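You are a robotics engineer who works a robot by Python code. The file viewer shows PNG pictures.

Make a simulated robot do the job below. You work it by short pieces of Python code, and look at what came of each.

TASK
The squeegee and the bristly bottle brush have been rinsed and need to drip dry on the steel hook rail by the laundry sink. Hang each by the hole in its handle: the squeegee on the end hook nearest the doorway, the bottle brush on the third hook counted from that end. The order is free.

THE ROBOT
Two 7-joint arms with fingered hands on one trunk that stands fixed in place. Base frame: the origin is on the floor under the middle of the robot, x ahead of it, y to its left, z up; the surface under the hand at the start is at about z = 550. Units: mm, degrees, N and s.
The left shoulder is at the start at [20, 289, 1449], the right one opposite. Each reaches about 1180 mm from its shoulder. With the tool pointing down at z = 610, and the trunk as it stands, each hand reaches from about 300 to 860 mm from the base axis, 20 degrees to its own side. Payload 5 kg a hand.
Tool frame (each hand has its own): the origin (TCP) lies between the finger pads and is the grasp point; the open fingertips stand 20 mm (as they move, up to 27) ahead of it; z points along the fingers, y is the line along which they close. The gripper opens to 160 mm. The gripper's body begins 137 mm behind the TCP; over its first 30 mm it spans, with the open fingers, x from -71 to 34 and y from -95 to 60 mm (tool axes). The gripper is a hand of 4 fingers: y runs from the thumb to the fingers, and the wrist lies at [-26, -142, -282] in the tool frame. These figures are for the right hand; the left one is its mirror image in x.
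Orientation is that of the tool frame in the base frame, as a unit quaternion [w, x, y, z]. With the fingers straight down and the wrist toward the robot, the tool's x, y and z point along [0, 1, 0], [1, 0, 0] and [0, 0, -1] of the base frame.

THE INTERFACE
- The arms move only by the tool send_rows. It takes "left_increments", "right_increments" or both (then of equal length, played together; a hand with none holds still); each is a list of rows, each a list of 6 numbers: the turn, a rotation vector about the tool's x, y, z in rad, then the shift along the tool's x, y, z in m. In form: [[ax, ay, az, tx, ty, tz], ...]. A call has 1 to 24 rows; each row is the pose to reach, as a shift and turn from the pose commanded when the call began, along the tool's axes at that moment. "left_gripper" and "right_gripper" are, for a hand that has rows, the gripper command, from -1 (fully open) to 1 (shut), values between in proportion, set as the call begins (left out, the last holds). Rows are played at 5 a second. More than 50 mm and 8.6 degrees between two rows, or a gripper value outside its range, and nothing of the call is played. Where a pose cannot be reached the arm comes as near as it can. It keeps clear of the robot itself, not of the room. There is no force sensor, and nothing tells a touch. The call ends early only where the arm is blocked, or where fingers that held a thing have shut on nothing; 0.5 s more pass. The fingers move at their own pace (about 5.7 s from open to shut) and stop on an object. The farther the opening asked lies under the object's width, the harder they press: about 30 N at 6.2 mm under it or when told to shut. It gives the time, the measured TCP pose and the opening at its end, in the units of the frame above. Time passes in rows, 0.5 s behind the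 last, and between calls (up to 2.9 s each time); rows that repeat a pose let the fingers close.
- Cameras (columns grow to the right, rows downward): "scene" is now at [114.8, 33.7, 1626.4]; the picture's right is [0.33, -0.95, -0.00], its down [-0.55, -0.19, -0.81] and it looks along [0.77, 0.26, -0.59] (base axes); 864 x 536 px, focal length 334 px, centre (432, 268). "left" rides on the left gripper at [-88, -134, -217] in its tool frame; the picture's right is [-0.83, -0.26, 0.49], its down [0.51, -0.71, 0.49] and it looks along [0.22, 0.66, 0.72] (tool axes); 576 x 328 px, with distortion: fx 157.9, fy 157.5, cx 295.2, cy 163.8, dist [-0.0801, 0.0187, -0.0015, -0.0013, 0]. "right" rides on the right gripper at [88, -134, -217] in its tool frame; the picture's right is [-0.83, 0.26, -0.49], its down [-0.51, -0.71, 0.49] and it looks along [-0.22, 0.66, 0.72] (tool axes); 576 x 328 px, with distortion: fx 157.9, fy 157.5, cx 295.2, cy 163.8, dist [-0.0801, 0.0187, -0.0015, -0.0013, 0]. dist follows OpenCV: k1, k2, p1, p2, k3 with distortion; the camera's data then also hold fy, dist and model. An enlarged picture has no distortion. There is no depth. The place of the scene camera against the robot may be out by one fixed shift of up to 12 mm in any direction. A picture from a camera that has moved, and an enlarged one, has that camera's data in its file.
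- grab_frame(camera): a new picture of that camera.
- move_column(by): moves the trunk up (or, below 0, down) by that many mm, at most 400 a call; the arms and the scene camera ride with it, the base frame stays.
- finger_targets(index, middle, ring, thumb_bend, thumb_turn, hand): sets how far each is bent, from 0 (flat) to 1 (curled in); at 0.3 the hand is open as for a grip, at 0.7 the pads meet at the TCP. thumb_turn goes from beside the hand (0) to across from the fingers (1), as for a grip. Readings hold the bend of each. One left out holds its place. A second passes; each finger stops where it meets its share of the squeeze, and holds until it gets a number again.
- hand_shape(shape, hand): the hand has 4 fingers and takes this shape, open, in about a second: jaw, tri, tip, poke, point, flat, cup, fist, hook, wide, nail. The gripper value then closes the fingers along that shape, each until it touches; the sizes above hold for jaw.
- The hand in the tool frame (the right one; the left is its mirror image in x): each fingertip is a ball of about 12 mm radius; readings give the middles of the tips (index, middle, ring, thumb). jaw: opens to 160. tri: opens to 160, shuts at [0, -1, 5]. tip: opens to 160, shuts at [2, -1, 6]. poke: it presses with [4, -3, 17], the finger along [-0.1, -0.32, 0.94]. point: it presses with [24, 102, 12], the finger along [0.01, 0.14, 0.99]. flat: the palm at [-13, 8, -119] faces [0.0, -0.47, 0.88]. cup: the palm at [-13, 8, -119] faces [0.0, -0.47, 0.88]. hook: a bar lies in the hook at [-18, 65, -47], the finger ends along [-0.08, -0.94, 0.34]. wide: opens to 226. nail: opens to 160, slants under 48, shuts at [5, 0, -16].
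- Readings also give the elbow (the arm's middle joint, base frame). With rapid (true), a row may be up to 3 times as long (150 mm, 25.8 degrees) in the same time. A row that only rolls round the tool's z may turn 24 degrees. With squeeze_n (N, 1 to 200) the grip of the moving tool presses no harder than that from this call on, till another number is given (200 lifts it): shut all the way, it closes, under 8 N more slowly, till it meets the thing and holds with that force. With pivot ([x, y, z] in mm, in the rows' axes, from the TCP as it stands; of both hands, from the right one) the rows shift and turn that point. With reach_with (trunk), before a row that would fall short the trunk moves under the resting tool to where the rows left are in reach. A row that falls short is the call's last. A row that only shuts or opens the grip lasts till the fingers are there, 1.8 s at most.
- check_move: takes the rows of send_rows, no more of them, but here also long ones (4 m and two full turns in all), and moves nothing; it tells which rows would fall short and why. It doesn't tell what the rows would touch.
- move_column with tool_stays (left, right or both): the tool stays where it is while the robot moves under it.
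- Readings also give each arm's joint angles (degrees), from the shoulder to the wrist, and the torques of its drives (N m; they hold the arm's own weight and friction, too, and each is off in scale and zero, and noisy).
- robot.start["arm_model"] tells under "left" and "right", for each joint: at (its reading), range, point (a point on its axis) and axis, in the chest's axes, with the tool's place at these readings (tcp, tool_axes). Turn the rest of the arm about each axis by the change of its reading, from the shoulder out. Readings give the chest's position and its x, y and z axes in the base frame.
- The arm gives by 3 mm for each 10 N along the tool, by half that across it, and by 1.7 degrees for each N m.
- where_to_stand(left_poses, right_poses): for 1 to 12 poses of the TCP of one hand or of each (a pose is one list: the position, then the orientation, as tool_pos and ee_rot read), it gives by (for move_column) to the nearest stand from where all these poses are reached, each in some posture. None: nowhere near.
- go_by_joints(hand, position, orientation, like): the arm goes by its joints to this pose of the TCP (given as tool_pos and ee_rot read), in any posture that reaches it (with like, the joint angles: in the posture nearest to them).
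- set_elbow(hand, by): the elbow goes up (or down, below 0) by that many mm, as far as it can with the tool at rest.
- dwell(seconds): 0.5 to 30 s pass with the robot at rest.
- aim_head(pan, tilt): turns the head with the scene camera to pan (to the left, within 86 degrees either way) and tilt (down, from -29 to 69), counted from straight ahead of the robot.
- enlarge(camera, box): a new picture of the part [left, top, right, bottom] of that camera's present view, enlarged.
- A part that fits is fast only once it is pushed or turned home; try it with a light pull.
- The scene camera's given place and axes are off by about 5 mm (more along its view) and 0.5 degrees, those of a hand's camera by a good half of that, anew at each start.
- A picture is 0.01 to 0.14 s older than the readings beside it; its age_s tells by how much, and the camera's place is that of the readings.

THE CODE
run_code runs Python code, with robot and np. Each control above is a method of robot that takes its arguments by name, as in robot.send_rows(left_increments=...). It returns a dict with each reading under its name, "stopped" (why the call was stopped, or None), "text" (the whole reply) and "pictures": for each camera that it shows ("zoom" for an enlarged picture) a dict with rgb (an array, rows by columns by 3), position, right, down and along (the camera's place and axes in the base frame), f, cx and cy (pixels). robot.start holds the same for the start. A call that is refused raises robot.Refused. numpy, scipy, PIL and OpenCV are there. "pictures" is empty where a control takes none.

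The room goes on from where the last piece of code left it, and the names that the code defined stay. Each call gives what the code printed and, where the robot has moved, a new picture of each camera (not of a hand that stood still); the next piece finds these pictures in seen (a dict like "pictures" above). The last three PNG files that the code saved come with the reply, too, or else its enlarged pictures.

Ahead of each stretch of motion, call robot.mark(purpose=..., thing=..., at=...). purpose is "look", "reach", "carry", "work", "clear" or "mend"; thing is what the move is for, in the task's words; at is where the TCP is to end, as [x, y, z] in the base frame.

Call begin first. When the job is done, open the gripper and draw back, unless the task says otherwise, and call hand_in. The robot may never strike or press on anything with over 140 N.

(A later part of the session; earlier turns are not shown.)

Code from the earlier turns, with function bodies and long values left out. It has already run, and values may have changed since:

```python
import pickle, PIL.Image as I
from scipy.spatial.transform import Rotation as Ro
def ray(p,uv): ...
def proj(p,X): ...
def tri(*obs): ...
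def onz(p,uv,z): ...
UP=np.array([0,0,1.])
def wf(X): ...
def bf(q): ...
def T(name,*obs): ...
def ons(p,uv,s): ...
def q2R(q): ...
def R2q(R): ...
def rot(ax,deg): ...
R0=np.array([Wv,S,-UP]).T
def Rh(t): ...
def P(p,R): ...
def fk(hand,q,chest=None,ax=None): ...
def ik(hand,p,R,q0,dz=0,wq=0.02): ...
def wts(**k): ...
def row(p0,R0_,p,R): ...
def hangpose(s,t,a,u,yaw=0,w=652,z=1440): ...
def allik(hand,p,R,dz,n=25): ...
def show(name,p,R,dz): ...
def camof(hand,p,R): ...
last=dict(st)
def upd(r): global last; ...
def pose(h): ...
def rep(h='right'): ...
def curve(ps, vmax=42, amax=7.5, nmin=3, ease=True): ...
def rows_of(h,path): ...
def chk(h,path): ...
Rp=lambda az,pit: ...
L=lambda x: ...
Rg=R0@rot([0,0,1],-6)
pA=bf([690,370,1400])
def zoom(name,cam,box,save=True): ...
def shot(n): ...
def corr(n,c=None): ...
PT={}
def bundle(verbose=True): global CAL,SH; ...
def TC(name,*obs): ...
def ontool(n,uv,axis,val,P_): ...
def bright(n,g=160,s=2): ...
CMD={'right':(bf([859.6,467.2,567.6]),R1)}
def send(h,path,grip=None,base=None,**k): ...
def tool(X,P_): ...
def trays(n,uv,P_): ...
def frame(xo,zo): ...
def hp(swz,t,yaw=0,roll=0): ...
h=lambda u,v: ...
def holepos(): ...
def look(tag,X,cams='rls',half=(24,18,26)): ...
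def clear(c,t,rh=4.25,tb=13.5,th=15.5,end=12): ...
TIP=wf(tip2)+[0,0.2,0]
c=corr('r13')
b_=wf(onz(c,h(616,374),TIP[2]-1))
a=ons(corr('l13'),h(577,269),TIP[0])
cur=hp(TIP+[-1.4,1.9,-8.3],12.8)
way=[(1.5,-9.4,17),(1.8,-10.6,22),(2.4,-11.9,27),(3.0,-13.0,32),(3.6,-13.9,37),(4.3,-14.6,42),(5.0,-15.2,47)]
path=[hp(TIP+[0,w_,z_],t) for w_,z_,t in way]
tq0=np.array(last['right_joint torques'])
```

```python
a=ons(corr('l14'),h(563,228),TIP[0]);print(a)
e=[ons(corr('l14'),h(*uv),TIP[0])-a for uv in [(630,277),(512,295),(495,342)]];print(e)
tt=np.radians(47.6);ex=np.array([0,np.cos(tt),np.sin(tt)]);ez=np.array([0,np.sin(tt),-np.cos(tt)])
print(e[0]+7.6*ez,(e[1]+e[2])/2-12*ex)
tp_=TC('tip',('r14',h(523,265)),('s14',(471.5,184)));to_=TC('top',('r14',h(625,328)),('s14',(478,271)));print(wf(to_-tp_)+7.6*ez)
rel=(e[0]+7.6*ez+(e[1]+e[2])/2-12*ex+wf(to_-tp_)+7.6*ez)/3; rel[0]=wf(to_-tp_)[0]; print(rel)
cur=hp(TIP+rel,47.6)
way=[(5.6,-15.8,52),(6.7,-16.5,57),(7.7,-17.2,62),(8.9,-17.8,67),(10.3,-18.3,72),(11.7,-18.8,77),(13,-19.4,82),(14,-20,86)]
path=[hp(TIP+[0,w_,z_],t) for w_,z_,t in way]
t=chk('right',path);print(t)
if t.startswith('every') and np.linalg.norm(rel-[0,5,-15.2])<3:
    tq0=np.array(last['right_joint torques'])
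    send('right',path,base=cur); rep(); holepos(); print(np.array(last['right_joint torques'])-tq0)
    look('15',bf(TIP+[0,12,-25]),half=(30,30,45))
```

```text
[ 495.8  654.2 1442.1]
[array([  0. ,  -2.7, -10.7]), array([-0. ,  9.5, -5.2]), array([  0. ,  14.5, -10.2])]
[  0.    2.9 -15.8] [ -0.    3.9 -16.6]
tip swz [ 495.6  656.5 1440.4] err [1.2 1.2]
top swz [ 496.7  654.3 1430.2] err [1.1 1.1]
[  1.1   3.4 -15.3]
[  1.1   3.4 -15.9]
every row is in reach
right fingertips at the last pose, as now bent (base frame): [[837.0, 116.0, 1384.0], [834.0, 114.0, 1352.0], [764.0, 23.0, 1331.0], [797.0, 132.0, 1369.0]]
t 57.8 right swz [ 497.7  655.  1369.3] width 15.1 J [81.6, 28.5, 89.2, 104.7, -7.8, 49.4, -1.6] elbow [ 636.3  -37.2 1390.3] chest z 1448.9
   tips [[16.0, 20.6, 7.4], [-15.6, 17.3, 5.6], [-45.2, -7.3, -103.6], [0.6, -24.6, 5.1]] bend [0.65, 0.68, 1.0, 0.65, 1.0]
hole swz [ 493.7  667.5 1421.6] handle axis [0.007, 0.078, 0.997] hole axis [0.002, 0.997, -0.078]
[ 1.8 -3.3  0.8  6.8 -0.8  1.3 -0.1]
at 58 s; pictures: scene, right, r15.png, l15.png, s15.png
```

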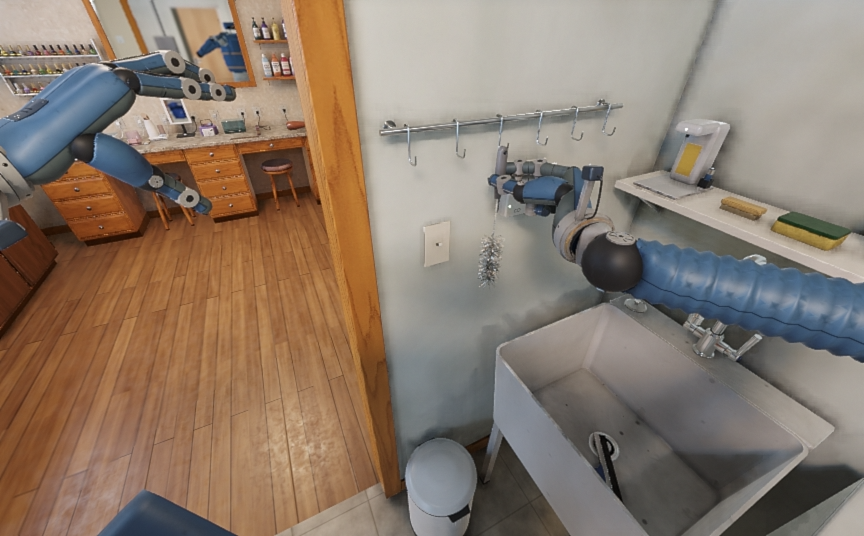

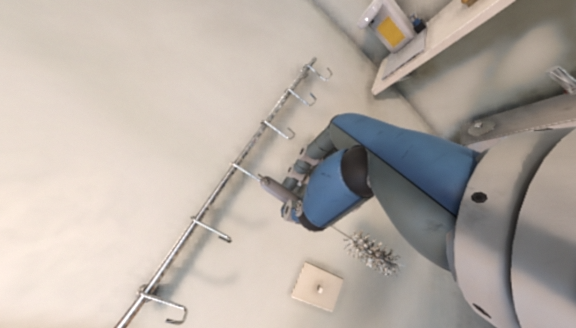

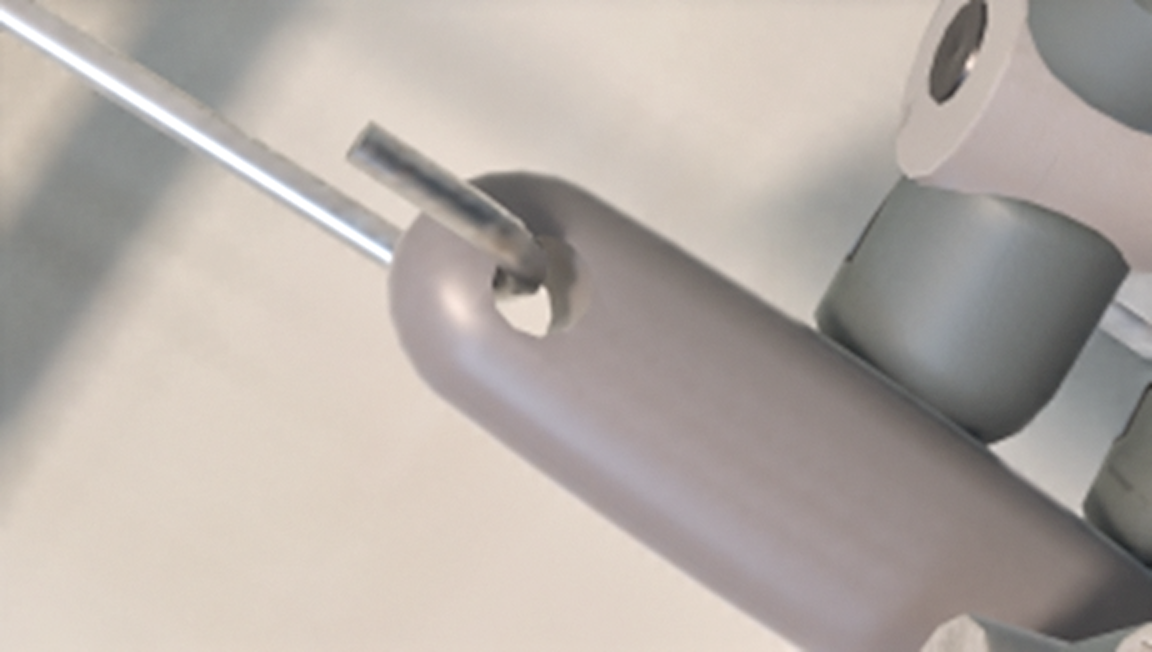

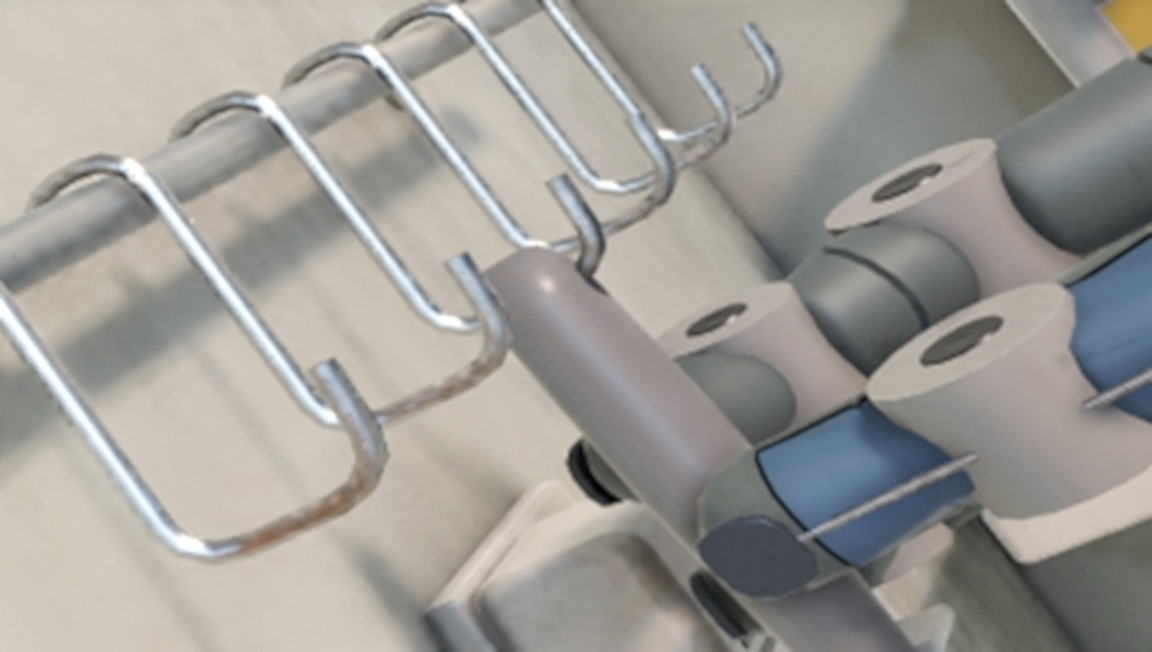

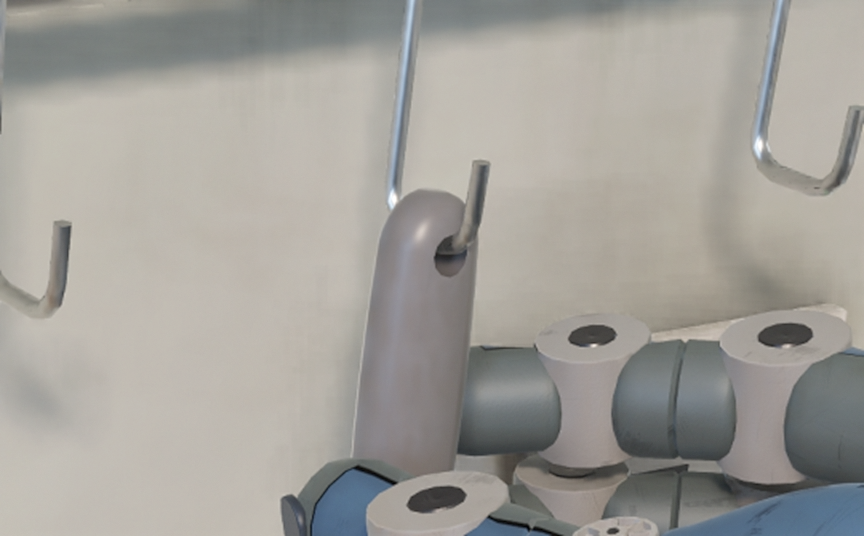

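```python
TC('junc A',('s0_sink',(315,313)),('l0_sink',(252,200)),('r0_sq',(407,152)),('r2_sq',(358,143)),('r3_fl',(464,270)))
TC('junc B',('s0_sink',(335,381)),('l0_sink',(298,230)),('r0_sq',(371,243)),('r2_sq',(381,203)))
TC('far corner steel',('r0_sink',(248,281)),('r1_sink',(314,302)))
TC('far corner blk',('r0_sink',(272,284)),('r1_sink',(339,286)),('l0_sink',(423,273)))
for uv in [(205,266),(181,278),(255,214),(270,254),(330,177),(342,206)]: print(uv,wf(onz(corr('r2_sq'),uv,560)))
Rq=rot(UP,80)@Rh(-3); pq=bf([665,316,571])
for dz in (-100,-200,-300):
    print(dz);lastz=None
    for q,pts in allik('right',pq,Rq,dz,40):
        if q[5]>0 and q[0]>-20 and q[1]<90 and pts[3][2]>1000 and (lastz is None or pts[3][2]-lastz>12):
            lastz=pts[3][2];v=wf(pts[5]-pts[3]);print('  ',q.round(0),'elbow',wf(pts[3]).round(0),'wrist',wf(pts[5]).round(0),'slope',np.degrees(np.arctan2(-v[2],np.hypot(*v[:2]))).round(0),'az',np.degrees(np.arctan2(v[1],v[0])).round(0))
```

```text
junc A swz [724.5 305.9 559.6] err [1.8 0.7 1.4 0.9 1.4]
junc B swz [695.6 263.9 558.9] err [1.  2.1 1.8 0.8]
far corner steel swz [638.1 181.6 543.5] err [0.3 0.3]
far corner blk swz [667.2 161.7 555.5] err [0.4 0.7 0.4]
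(205, 266) [602.4 361.6 560. ]
(181, 278) [590.  371.6 560. ]
(255, 214) [644.4 349.6 560. ]
(270, 254) [627.5 324.4 560. ]
(330, 177) [691.6 312.3 560. ]
(342, 206) [678.3 292.3 560. ]
-100
   [  53.   36.   82.   68.   48.   17. -157.] elbow [ 597. -143. 1115.] wrist [652. 174. 854.] slope 39.0 az 80.0
   [ 69.  29.  50.  68.   2.   9. -87.] elbow [ 618.  -73. 1185.] wrist [652. 174. 854.] slope 53.0 az 82.0
   [ 74.  25.  37.  68. -30.  10. -44.] elbow [ 615.  -35. 1210.] wrist [652. 174. 854.] slope 59.0 az 80.0
   [ 77.  21.  28.  68. -43.  13. -23.] elbow [ 607.   -7. 1224.] wrist [652. 174. 854.] slope 63.0 az 76.0
   [ 81.   4.   0.  68. -51.  28.  13.] elbow [ 550.   92. 1247.] wrist [652. 174. 854.] slope 72.0 az 39.0
-200
   [  59.   43.   83.   83.   48.   26. -153.] elbow [ 628. -181. 1067.] wrist [652. 174. 854.] slope 31.0 az 86.0
   [  71.   40.   64.   83.   41.   19. -134.] elbow [ 645. -143. 1120.] wrist [652. 174. 854.] slope 40.0 az 89.0
   [  82.   35.   46.   83.   20.   13. -101.] elbow [ 649.  -95. 1169.] wrist [652. 174. 854.] slope 50.0 az 89.0
   [ 86. -21. -36.  83. -42.  50.  42.] elbow [ 417.  207. 1194.] wrist [652. 174. 854.] slope 55.0 az -8.0
   [ 88.  27.  30.  83. -15.  13. -54.] elbow [ 638.  -41. 1208.] wrist [652. 174. 854.] slope 59.0 az 86.0
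   [ 92.  21.  20.  83. -34.  16. -26.] elbow [ 622.    3. 1230.] wrist [652. 174. 854.] slope 65.0 az 80.0
   [ 94.  -4. -11.  83. -48.  35.  22.] elbow [ 518.  142. 1245.] wrist [652. 174. 854.] slope 71.0 az 13.0
-300
   [  70.   48.   79.   94.   52.   32. -151.] elbow [ 651. -199. 1035.] wrist [652. 174. 854.] slope 26.0 az 90.0
   [  88.   42.   52.   94.   45.   21. -129.] elbow [ 663. -148. 1115.] wrist [652. 174. 854.] slope 39.0 az 92.0
   [  95.   37.   40.   94.   32.   16. -108.] elbow [ 659. -111. 1155.] wrist [652. 174. 854.] slope 47.0 az 91.0
   [ 99. -23. -33.  94. -48.  51.  44.] elbow [ 406.  215. 1185.] wrist [652. 174. 854.] slope 53.0 az -10.0
   [102.  27.  24.  94.  -9.  13. -54.] elbow [ 638.  -44. 1206.] wrist [652. 174. 854.] slope 58.0 az 86.0
   [105. -10. -16.  94. -52.  39.  29.] elbow [ 483.  161. 1232.] wrist [652. 174. 854.] slope 66.0 az 4.0
   [107.  10.   5.  94. -47.  23.   3.] elbow [ 578.   58. 1245.] wrist [652. 174. 854.] slope 71.0 az 58.0
at 58 s; pictures: none, as the robot has not moved
```

```python
b=pose('right')
back=(b[0]-b[1][:,2]*130,b[1])
above=(bf([700,370,960]),rot(UP,35)@R0)
path=curve([b,back,(bf([600,430,1180]),rot(UP,10)@Rh(40)),above],vmax=40)
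down=[(bf([710,335,720]),rot(UP,62)@Rh(-2)),(bf([680,318,630]),Rq),(pq,Rq)]
print(len(path),chk('right',path+down))
robot.mark(purpose='clear',thing='bottle brush',at=L(back[0]))
send('right',[b]*4+curve([b,(b[0]-b[1][:,2]*60,b[1])],vmax=20,nmin=4),grip=1-50/80); rep()
look('16',bf(TIP+[0,12,-25]),cams='ls',half=(30,30,45))
```

```text
17 every row is in reach
right fingertips at the last pose, as now bent (base frame): [[706.0, -220.0, 564.0], [721.0, -248.0, 567.0], [715.0, -280.0, 678.0], [678.0, -258.0, 567.0]]
t 61.4 right swz [ 517.3  599.1 1372.1] width 49.7 J [82.2, 36.0, 88.3, 111.8, -7.7, 49.1, -1.2] elbow [ 649.5  -93.9 1395.6] chest z 1447.9
   tips [[16.7, 36.8, 7.2], [-15.6, 37.6, 6.1], [-44.4, -10.6, -87.4], [-0.6, -38.8, 4.7]] bend [0.57, 0.57, 0.95, 0.57, 1.0]
at 61 s; pictures: scene, right, l16.png, s16.png
```

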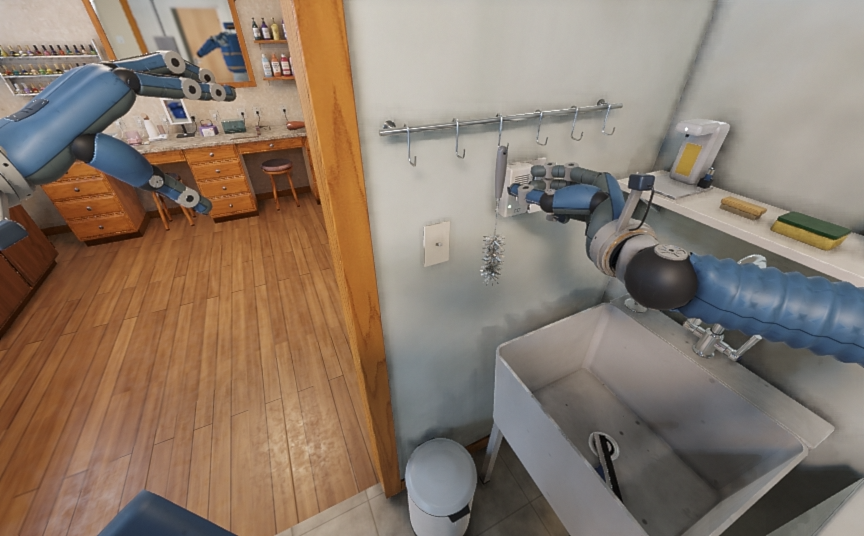

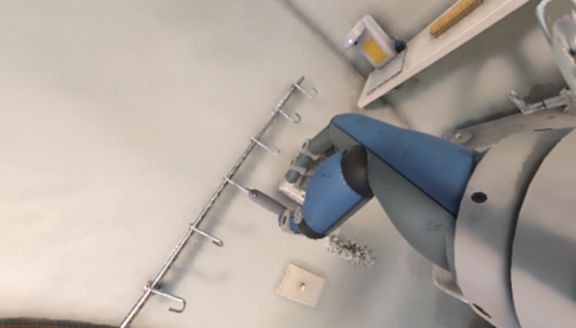

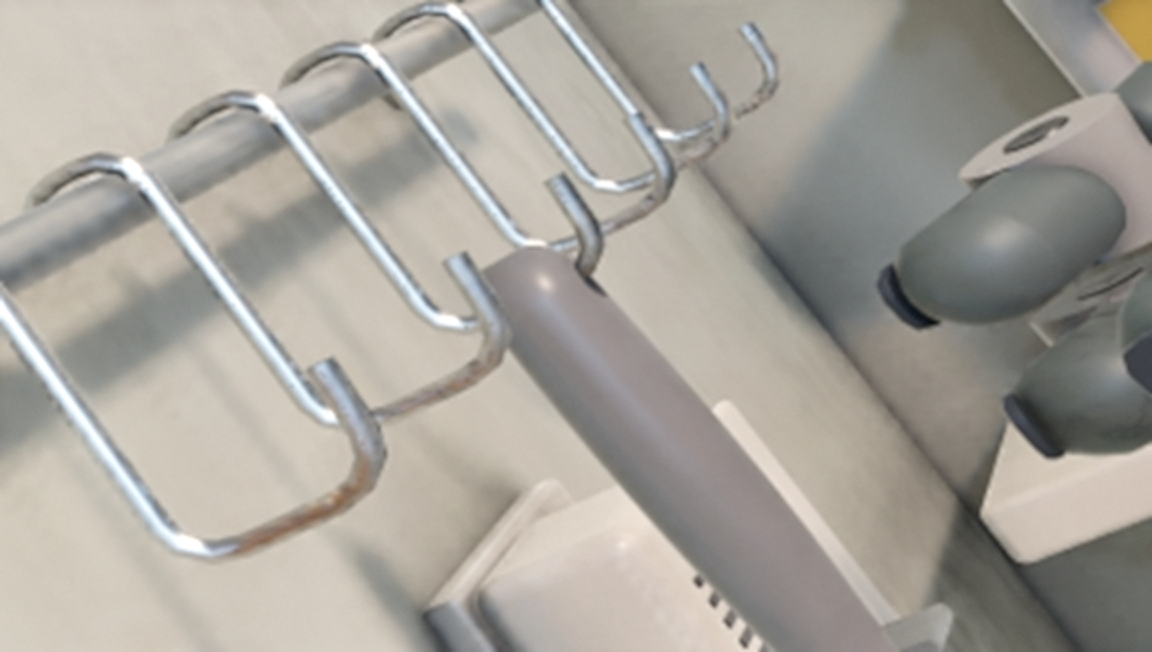

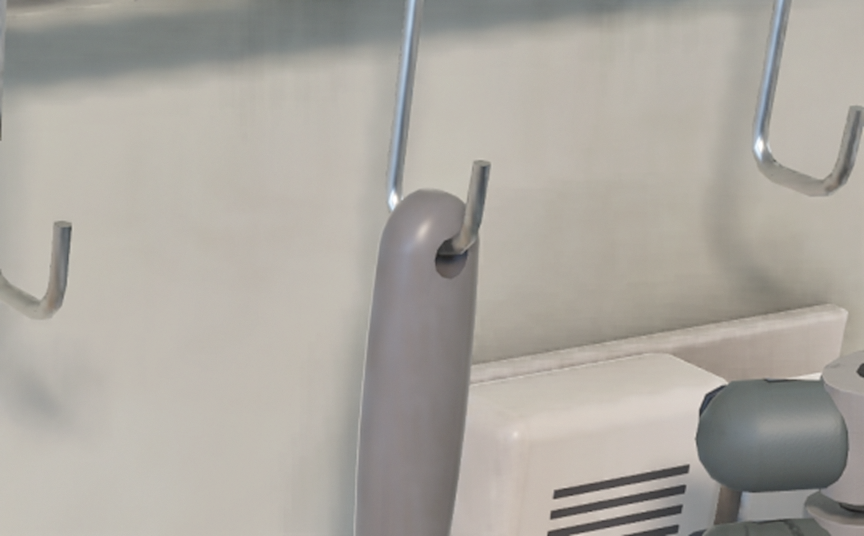

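```python
b=pose('right')
above=(bf([712,340,735]),rot(UP,52)@Rh(-2))
path=curve([b,(b[0]-b[1][:,2]*90,b[1]),(bf([620,420,1160]),rot(UP,10)@Rh(40)),(bf([705,360,920]),rot(UP,35)@Rh(3)),above],vmax=42)
t=chk('right',path+[(bf([680,318,630]),Rq),(pq,Rq)]);print(len(path),t)
if t.startswith('every'):
    robot.mark(purpose='reach',thing='squeegee',at=L(pq))
    send('right',path,grip=1-80/80); rep()
    look('17',bf([660,320,560]),cams='r',half=(62,30,45))
    zoom('s17','scene',[480,280,864,536]);
```

```text
21 every row is in reach
right fingertips at the last pose, as now bent (base frame): [[717.0, -205.0, 564.0], [735.0, -230.0, 566.0], [710.0, -278.0, 660.0], [664.0, -262.0, 566.0]]
t 66.4 right swz [711.6 341.2 735.9] width 77.4 J [78.6, 27.4, 44.4, 75.5, 22.7, 28.1, -76.3] elbow [ 625.7  -48.7 1344.3] chest z 1448.9
   tips [[15.7, 52.3, 7.7], [-15.3, 52.2, 5.4], [-44.4, -10.6, -87.4], [0.1, -54.1, 4.9]] bend [0.5, 0.5, 0.95, 0.52, 1.0]
at 66 s; pictures: scene, right, r17.png, s17.png
```

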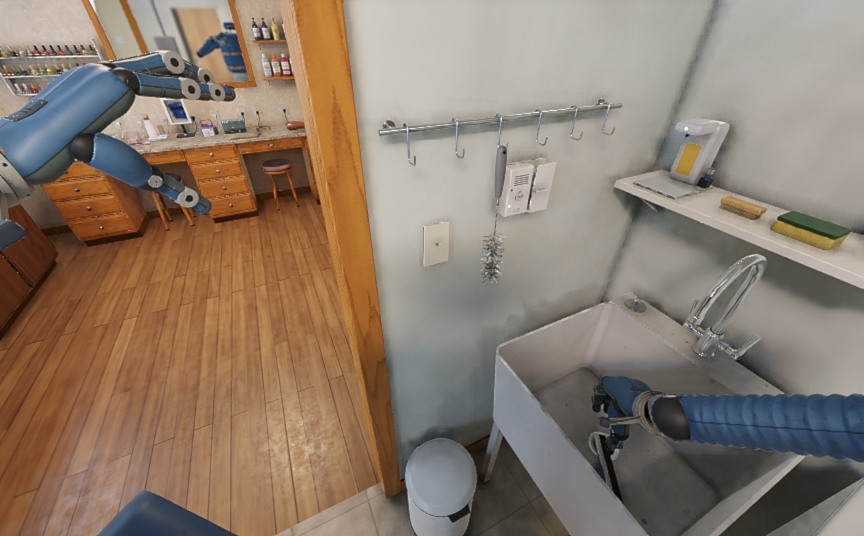

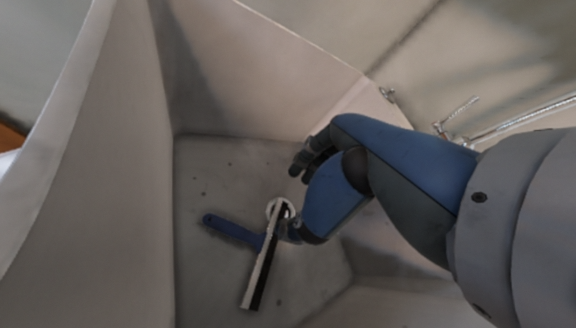

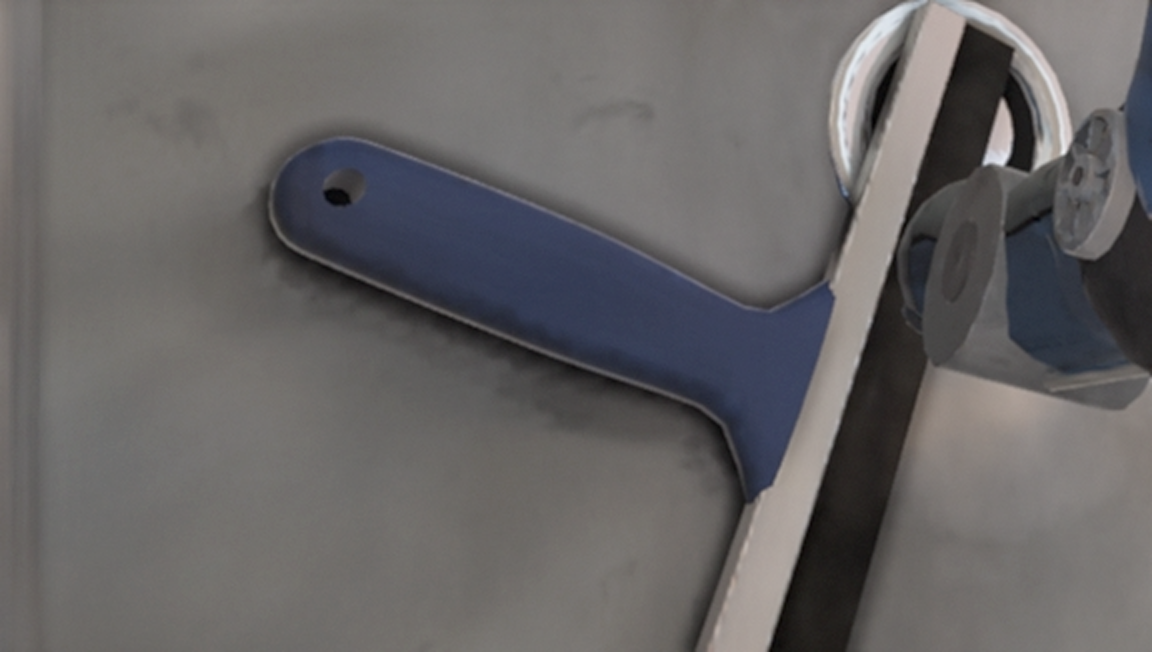

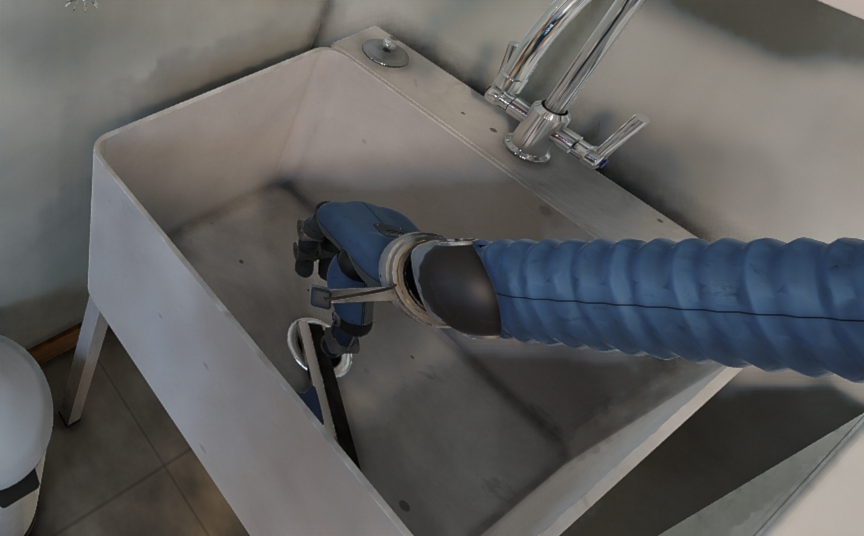

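```python
TC('hole',('r0_sq',(154,154)),('r1_sink',(185,267)),('r2_sq',(205,266)),('r17',h(344.5,186.5)),('r9_sink',(386,136)))
TC('junc A',('s0_sink',(315,313)),('r2_sq',(358,143)),('r3_fl',(464,270)),('r17',h(835,295)))
c=corr('r17')
for uv,z in [((344.5,186.5),565),((276,175),558),((500,189),558),((440,310),558),((620,240),558),((560,360),558),((745,307),558),((700,403),558),((322,192),565),((367,181),565)]: print(uv,wf(onz(c,h(*uv),z)))
print('floor front',[wf(onz(c,h(*uv),550)) for uv in [(42,50),(45,600),(12,50)]])
cr=corr('right17')
print('rim inner',[wf(onz(cr,uv,860)) for uv in [(110,30),(66,145),(27,237)]],'outer',[wf(onz(cr,uv,860)) for uv in [(92,0),(50,95),(25,142)]])
cs=corr('s17')
print('rim scene',[wf(onz(cs,uv,860)) for uv in [(168,238),(250,336),(335,438)]])
print('rim scene2',[wf(onz(corr('scene2'),uv,860)) for uv in [(600,289),(700,361),(780,417)]])
TC('cam cube',('s1_hand',(381,57)),('s1_hand',(381,57.01))) if False else None
P1=(pA,Rg);o,d=trays('s1_hand',(381,57),P1);o2,d2=trays('s17',(319,296),pose('right'))
A=2*np.eye(3)-np.outer(d,d)-np.outer(d2,d2);cube=np.linalg.solve(A,o-d*(d@o)+o2-d2*(d2@o2));print('cube centre',cube)
for uv in [(354,53),(403,22),(367,91)]: print(np.linalg.norm(np.cross(trays('s1_hand',uv,P1)[1],cube-o)))
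```

```text
hole swz [602.3 362.9 565.1] err [1.2 0.6 0.8 1.8 1.2]
junc A swz [724.5 305.7 559.8] err [2.  0.8 1.2 1.1]
(344.5, 186.5) [603.7 364.1 565. ]
(276, 175) [589.9 371.6 558. ]
(500, 189) [640.6 356.3 558. ]
(440, 310) [623.  330.3 558. ]
(620, 240) [669.1 335.9 558. ]
(560, 360) [649.4 310.6 558. ]
(745, 307) [699.7 309.8 558. ]
(700, 403) [682.7 289.9 558. ]
(322, 192) [598.8 363.9 565. ]
(367, 181) [608.7 364.3 565. ]
floor front [array([543.9, 414. , 550. ]), array([543.8, 294.9, 550. ]), array([538.1, 415.1, 550. ])]
rim inner [array([520. , 441.2, 860. ]), array([518. , 351.9, 860. ]), array([517.9, 316.7, 860. ])] outer [array([511., 466., 860.]), array([510.5, 377.8, 860. ]), array([510.3, 352.5, 860. ])]
rim scene [array([515. , 452.2, 860. ]), array([515.6, 317.8, 860. ]), array([515.8, 207. , 860. ])]
rim scene2 [array([514.9, 379. , 860. ]), array([511.7, 209.5, 860. ]), array([512.3, 120. , 860. ])]
cube centre [  91.9 -144.  -228.9]
14.052127646811758
14.988456913143327
15.518443306980211
at 66 s; pictures: none, as the robot has not moved
```

```python
Rq=rot(UP,80)@Rh(-2); pq=bf([661.5,311,572])
path=curve([pose('right'),(bf([695,325,680]),rot(UP,72)@Rh(-2)),(bf([661.5,311,625]),Rq),(pq+[0,0,16],Rq)],vmax=22,amax=5)
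t=chk('right',path+[(pq,Rq)]);print(len(path),t)
print([wf(p+R@cube).round(0)[[0,2]].tolist() for p,R in path])
if t.startswith('every'):
    robot.mark(purpose='reach',thing='squeegee',at=L(pq))
    send('right',path,grip=1-89/80); rep(); print(last['right_joint torques'])
    p,R=pose('right');print('rot err',Ro.from_matrix(Rq.T@R).as_rotvec()*57.3)
    look('18',bf([660,320,560]),cams='r',half=(62,30,45))
    zoom('s18','scene',[540,400,760,536]);
```

```text
11 every row is in reach
right fingertips at the last pose, as now bent (base frame): [[723.0, -199.0, 564.0], [741.0, -224.0, 566.0], [705.0, -282.0, 660.0], [646.0, -273.0, 566.0]]
[[545.0, 958.0], [545.0, 949.0], [546.0, 935.0], [548.0, 921.0], [549.0, 905.0], [549.0, 888.0], [544.0, 871.0], [541.0, 853.0], [539.0, 833.0], [538.0, 820.0], [538.0, 814.0]]
t 70.1 right swz [660.  311.8 586.9] width 88.1 J [56.2, 25.6, 60.3, 52.1, -6.6, 2.0, -85.7] elbow [ 572.   -74.3 1203.9] chest z 1447.2
   tips [[14.3, 56.4, 7.1], [-14.6, 57.0, 6.2], [-44.4, -10.6, -87.4], [0.0, -57.9, 4.7]] bend [0.48, 0.48, 0.95, 0.48, 1.0]
[38.17, -0.37, 16.62, -0.21, -0.36, -0.28, 1.0]
rot err [-0.1 -0.2  0.1]
at 70 s; pictures: scene, right, r18.png, s18.png
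```

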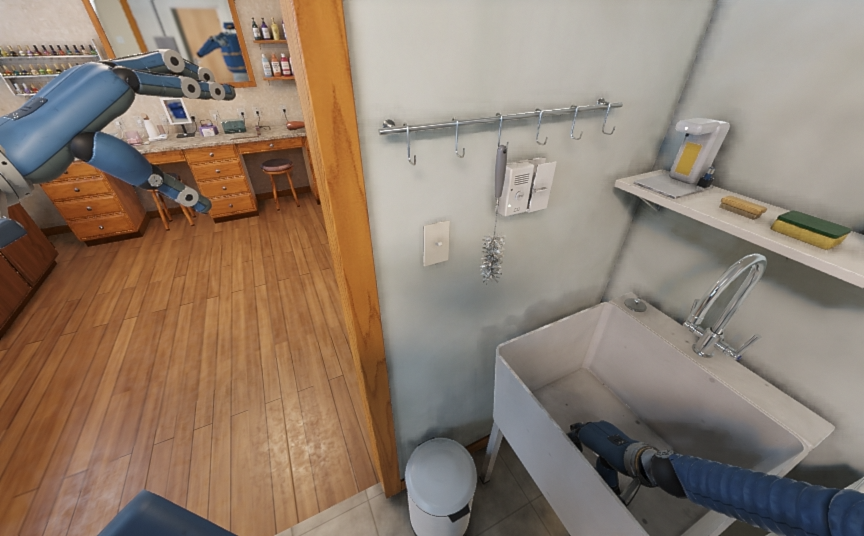

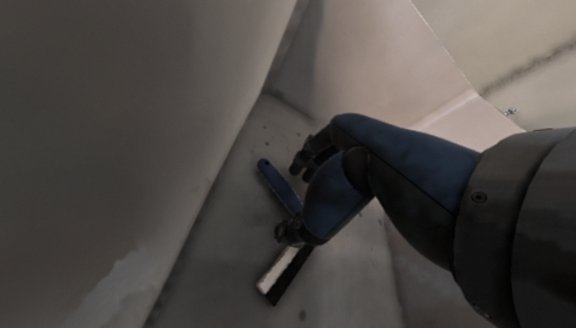

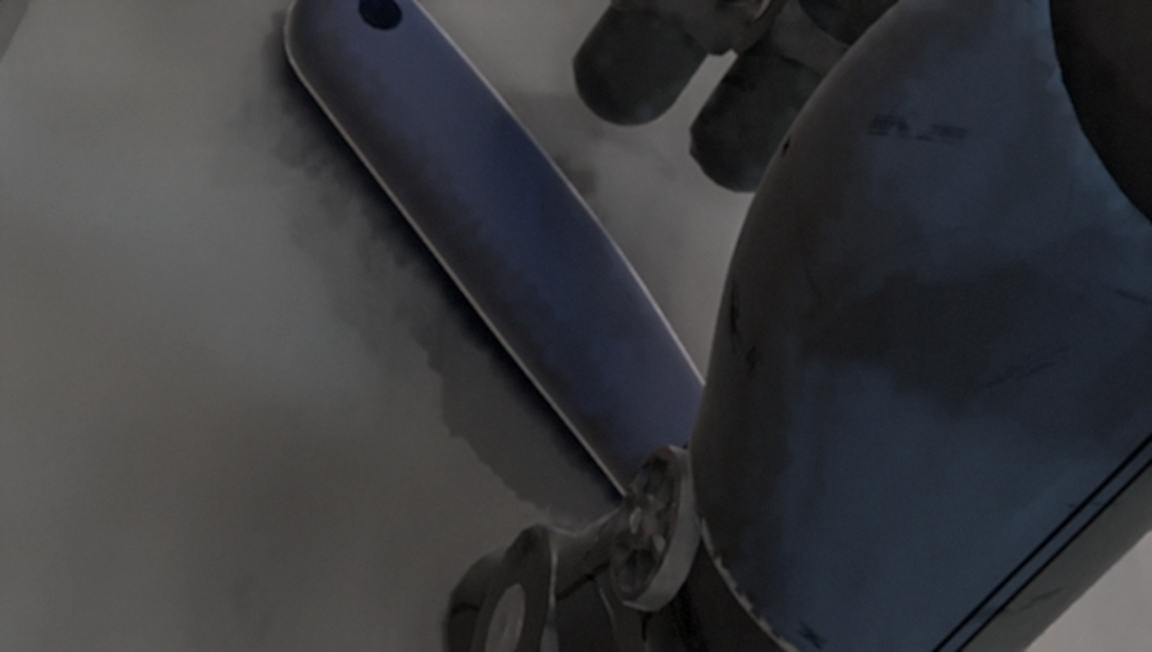

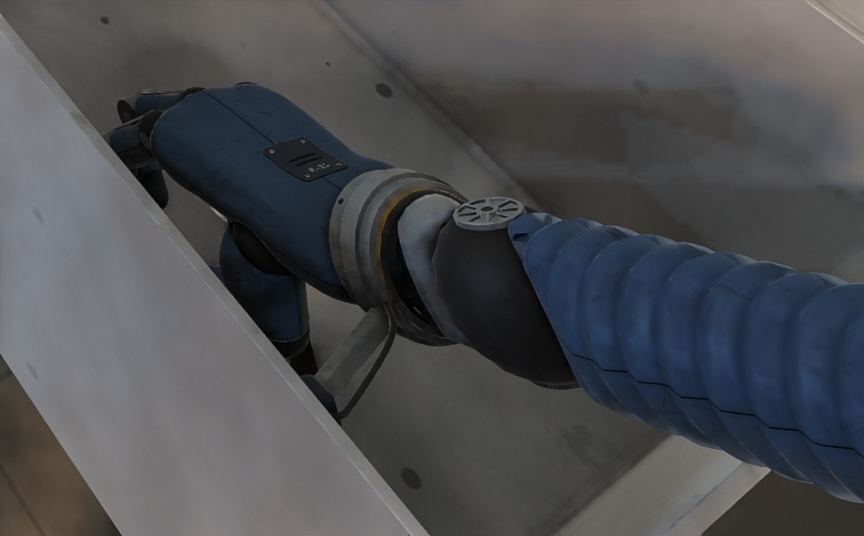

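```python
print(wf(onz(corr('r18'),h(380,11),565)))
Rq=rot(UP,80)@Rh(2); pq=bf([662,311,571.3])
path=curve([pose('right'),(pq+[0,0,10],Rq),(pq,Rq)],nmin=5)
print([wf(p+R@cube).round(0)[[0,2]].tolist() for p,R in path])
t=chk('right',path);print(t)
if t.startswith('every'):
    send('right',path); rep(); print(last['right_joint torques'])
    p,R=pose('right')
    if not last.get('stopped') and abs(p[2]-571.5)<2:
        send('right',[CMD['right']]*6,grip=1-42/80,base=CMD['right'],squeeze_n=18); rep(); print(last['right_joint torques'])
    zoom('r19','right',[222,155,342,232]); I.fromarray(bright('r19',130)).save('r19.png')
```

```text
[602.3 366.8 565. ]
[[538.0, 812.0], [543.0, 812.0], [550.0, 810.0], [554.0, 806.0], [554.0, 803.0]]
every row is in reach
right fingertips at the last pose, as now bent (base frame): [[727.0, -198.0, 565.0], [745.0, -222.0, 565.0], [709.0, -289.0, 657.0], [643.0, -277.0, 567.0]]
t 71.6 right swz [661.7 311.3 571. ] width 88.1 J [52.6, 23.6, 64.7, 43.0, -6.7, -7.4, -86.7] elbow [ 555.8  -71.5 1180.4] chest z 1447.2
   tips [[14.3, 56.4, 7.1], [-14.6, 57.0, 6.2], [-44.4, -10.6, -87.4], [0.0, -57.9, 4.7]] bend [0.48, 0.48, 0.95, 0.48, 1.0]
[38.52, 1.42, 15.28, -1.81, 0.28, -0.74, 0.91]
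t 73.9 right swz [661.7 311.2 570.8] width 41.6 J [52.6, 23.7, 64.9, 43.1, -6.7, -7.2, -86.8] elbow [ 555.7  -71.1 1179.9] chest z 1447.2
   tips [[14.2, 32.9, 6.1], [-15.0, 33.1, 7.1], [-44.4, -10.6, -87.4], [0.2, -34.6, 4.5]] bend [0.59, 0.6, 0.95, 0.6, 1.0]
[37.86, 0.91, 14.25, -2.08, 0.13, -0.74, 0.93]
at 74 s; pictures: scene, right, r19.png
```

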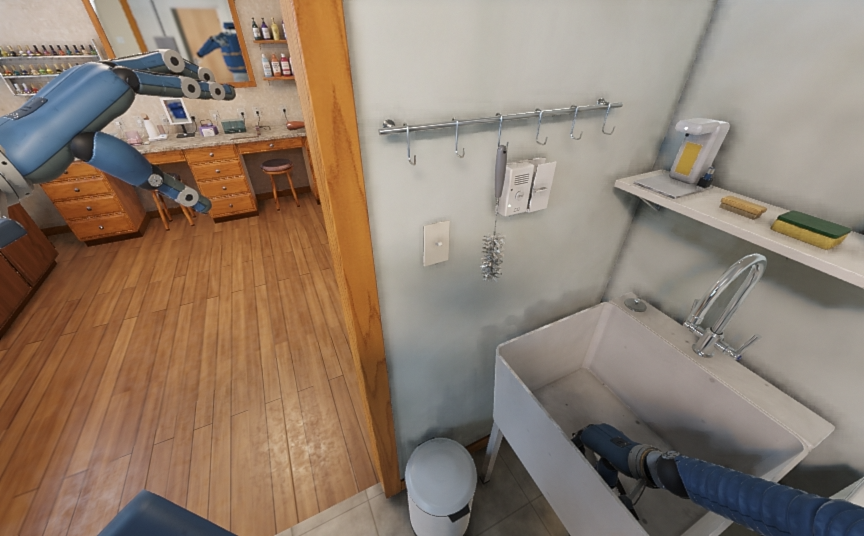

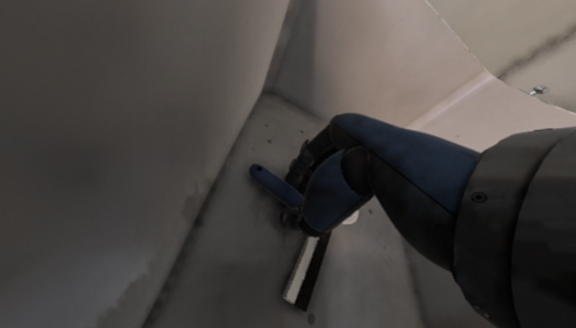

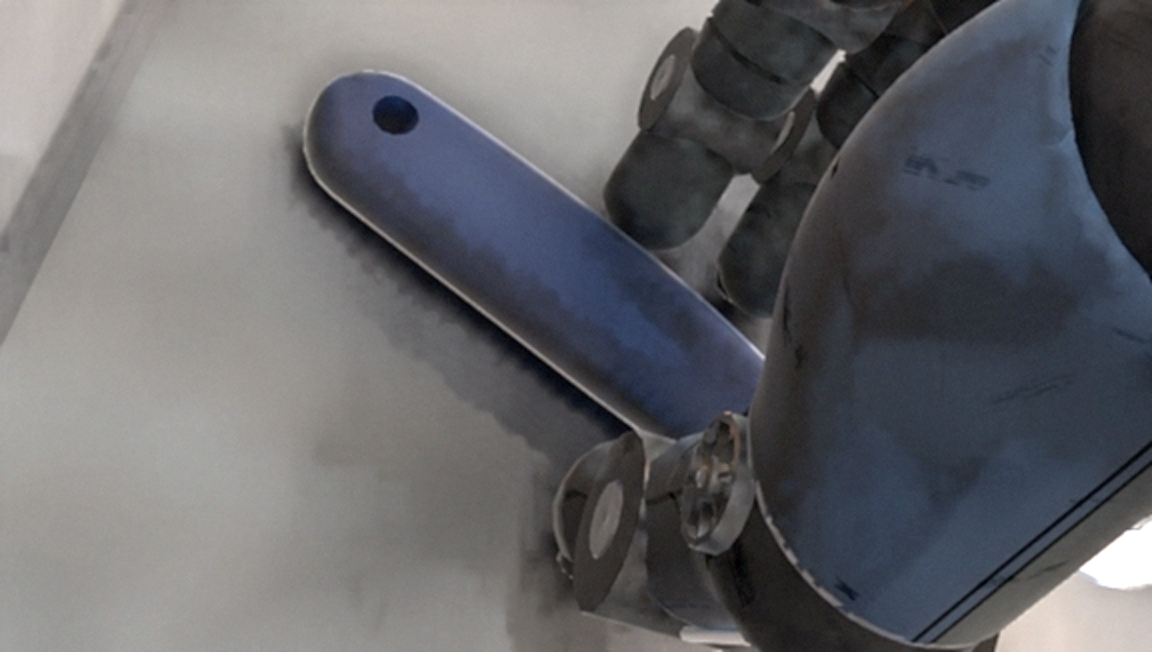

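```python
PR=pose('right')
for uv,z in [((395,115),3),((600,213),12),((530,350),12)]: print(ontool('r19',h(*uv),2,z,PR))
b=CMD['right'];g=(b[0]+[0,0,-1.0],b[1])
send('right',[g]*5,grip=1,base=b,squeeze_n=18); rep(); print(last['right_joint torques'])
zoom('r20','right',[222,155,342,232]); I.fromarray(bright('r20',130)).save('r20.png')
```

```text
[72.9 14.8  3. ]
[23.8 25.2 12. ]
[ 26.8 -11.6  12. ]
t 75.5 right swz [662.5 310.3 570.9] width 24.8 J [52.5, 23.4, 64.8, 42.5, -6.7, -7.6, -86.7] elbow [ 554.5  -68.3 1176.1] chest z 1447.2
   tips [[16.3, 25.6, 6.4], [-15.5, 20.1, 5.8], [-44.4, -11.4, -93.0], [-0.4, -26.8, 3.9]] bend [0.63, 0.66, 0.98, 0.63, 1.0]
[37.33, 0.09, 13.92, -0.66, 0.18, -0.42, 0.91]
at 76 s; pictures: scene, right, r20.png
```

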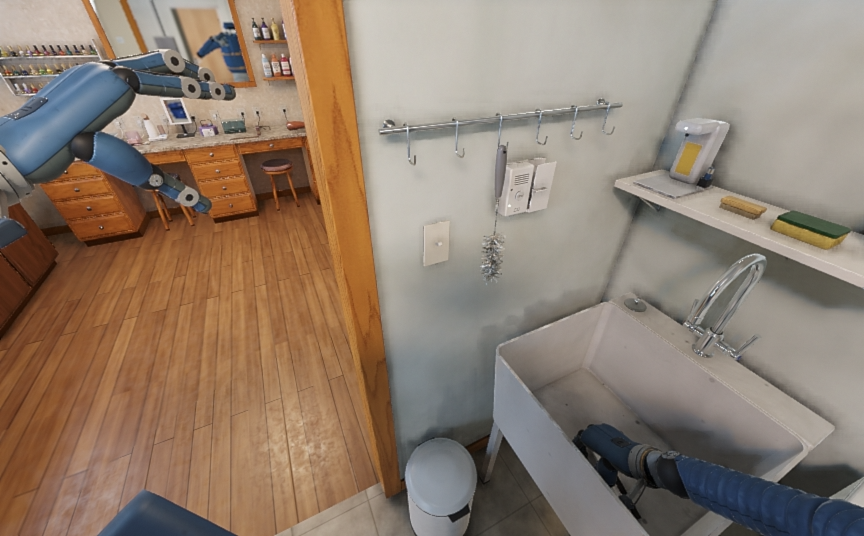

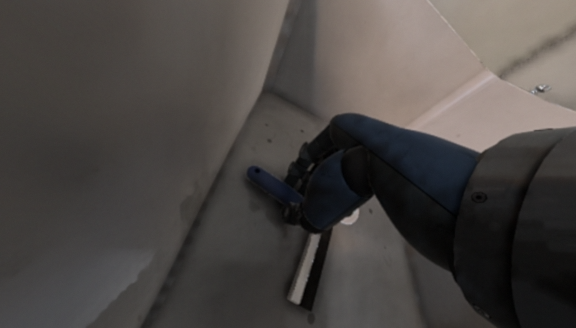

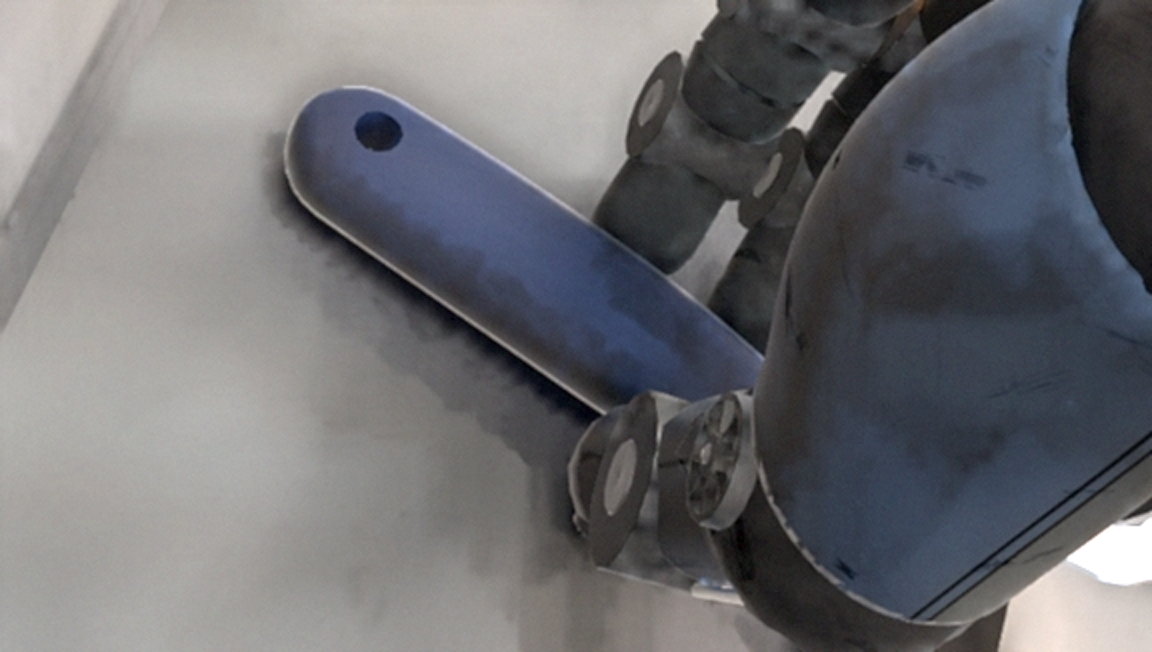

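```python
H1=wf(PT['h1'])
b=CMD['right']
path=curve([b,(bf([668,313,605]),rot(UP,77)@Rh(2)),(bf([716,335,670]),rot(UP,58)@Rh(2))],vmax=16,amax=4)
print([wf(p+R@cube).round(0)[[0,2]].tolist() for p,R in path])
OBJ=dict(R=frame([0.99,0.14,0.03],[0,0,1]),c=np.array([73.5,10,10.5]))
rest=[(bf([715,370,900]),rot(UP,35)@Rh(3)),(bf([600,420,1150]),rot(UP,15)@Rh(4)),hp(H1+[60,-150,0],7),hp(H1+[0,0,13],7),hp(H1+[0,1,-8],15),hp(H1+[0,4,-15],45),hp(H1+[0,12,-19],75),hp(H1+[0,15,-19],88)]
t=chk('right',path+rest);print(len(path),t)
t=chk('right',path)
if t.startswith('every'):
    robot.mark(purpose='carry',thing='squeegee',at=L(hp(H1+[0,0,13],7)[0]))
    send('right',path,base=b); rep(); print(last['right_joint torques'])
    zoom('r21','right',[222,155,342,232]); I.fromarray(bright('r21',150)).save('r21.png')
    zoom('s21','scene',[540,400,700,520]);
```

```text
[[554.0, 807.0], [554.0, 816.0], [555.0, 830.0], [556.0, 843.0], [557.0, 855.0], [559.0, 867.0], [562.0, 879.0], [565.0, 891.0], [567.0, 898.0], [569.0, 902.0]]
10 every row is in reach
right fingertips at the last pose, as now bent (base frame): [[695.0, 251.0, 1367.0], [694.0, 251.0, 1335.0], [605.0, 198.0, 1302.0], [658.0, 284.0, 1344.0]]
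t 78.2 right swz [717.  335.5 669.6] width 23.4 J [69.2, 26.7, 48.5, 62.0, 12.6, 13.8, -74.5] elbow [ 609.7  -55.7 1283.8] chest z 1448.8
   tips [[15.8, 25.1, 5.0], [-15.0, 20.2, 6.2], [-46.2, -7.6, -101.4], [-0.4, -26.8, 3.9]] bend [0.64, 0.66, 1.0, 0.63, 1.0]
[44.34, -2.06, 16.03, -3.56, -1.08, -0.13, 1.04]
at 78 s; pictures: scene, right, r21.png, s21.png
```

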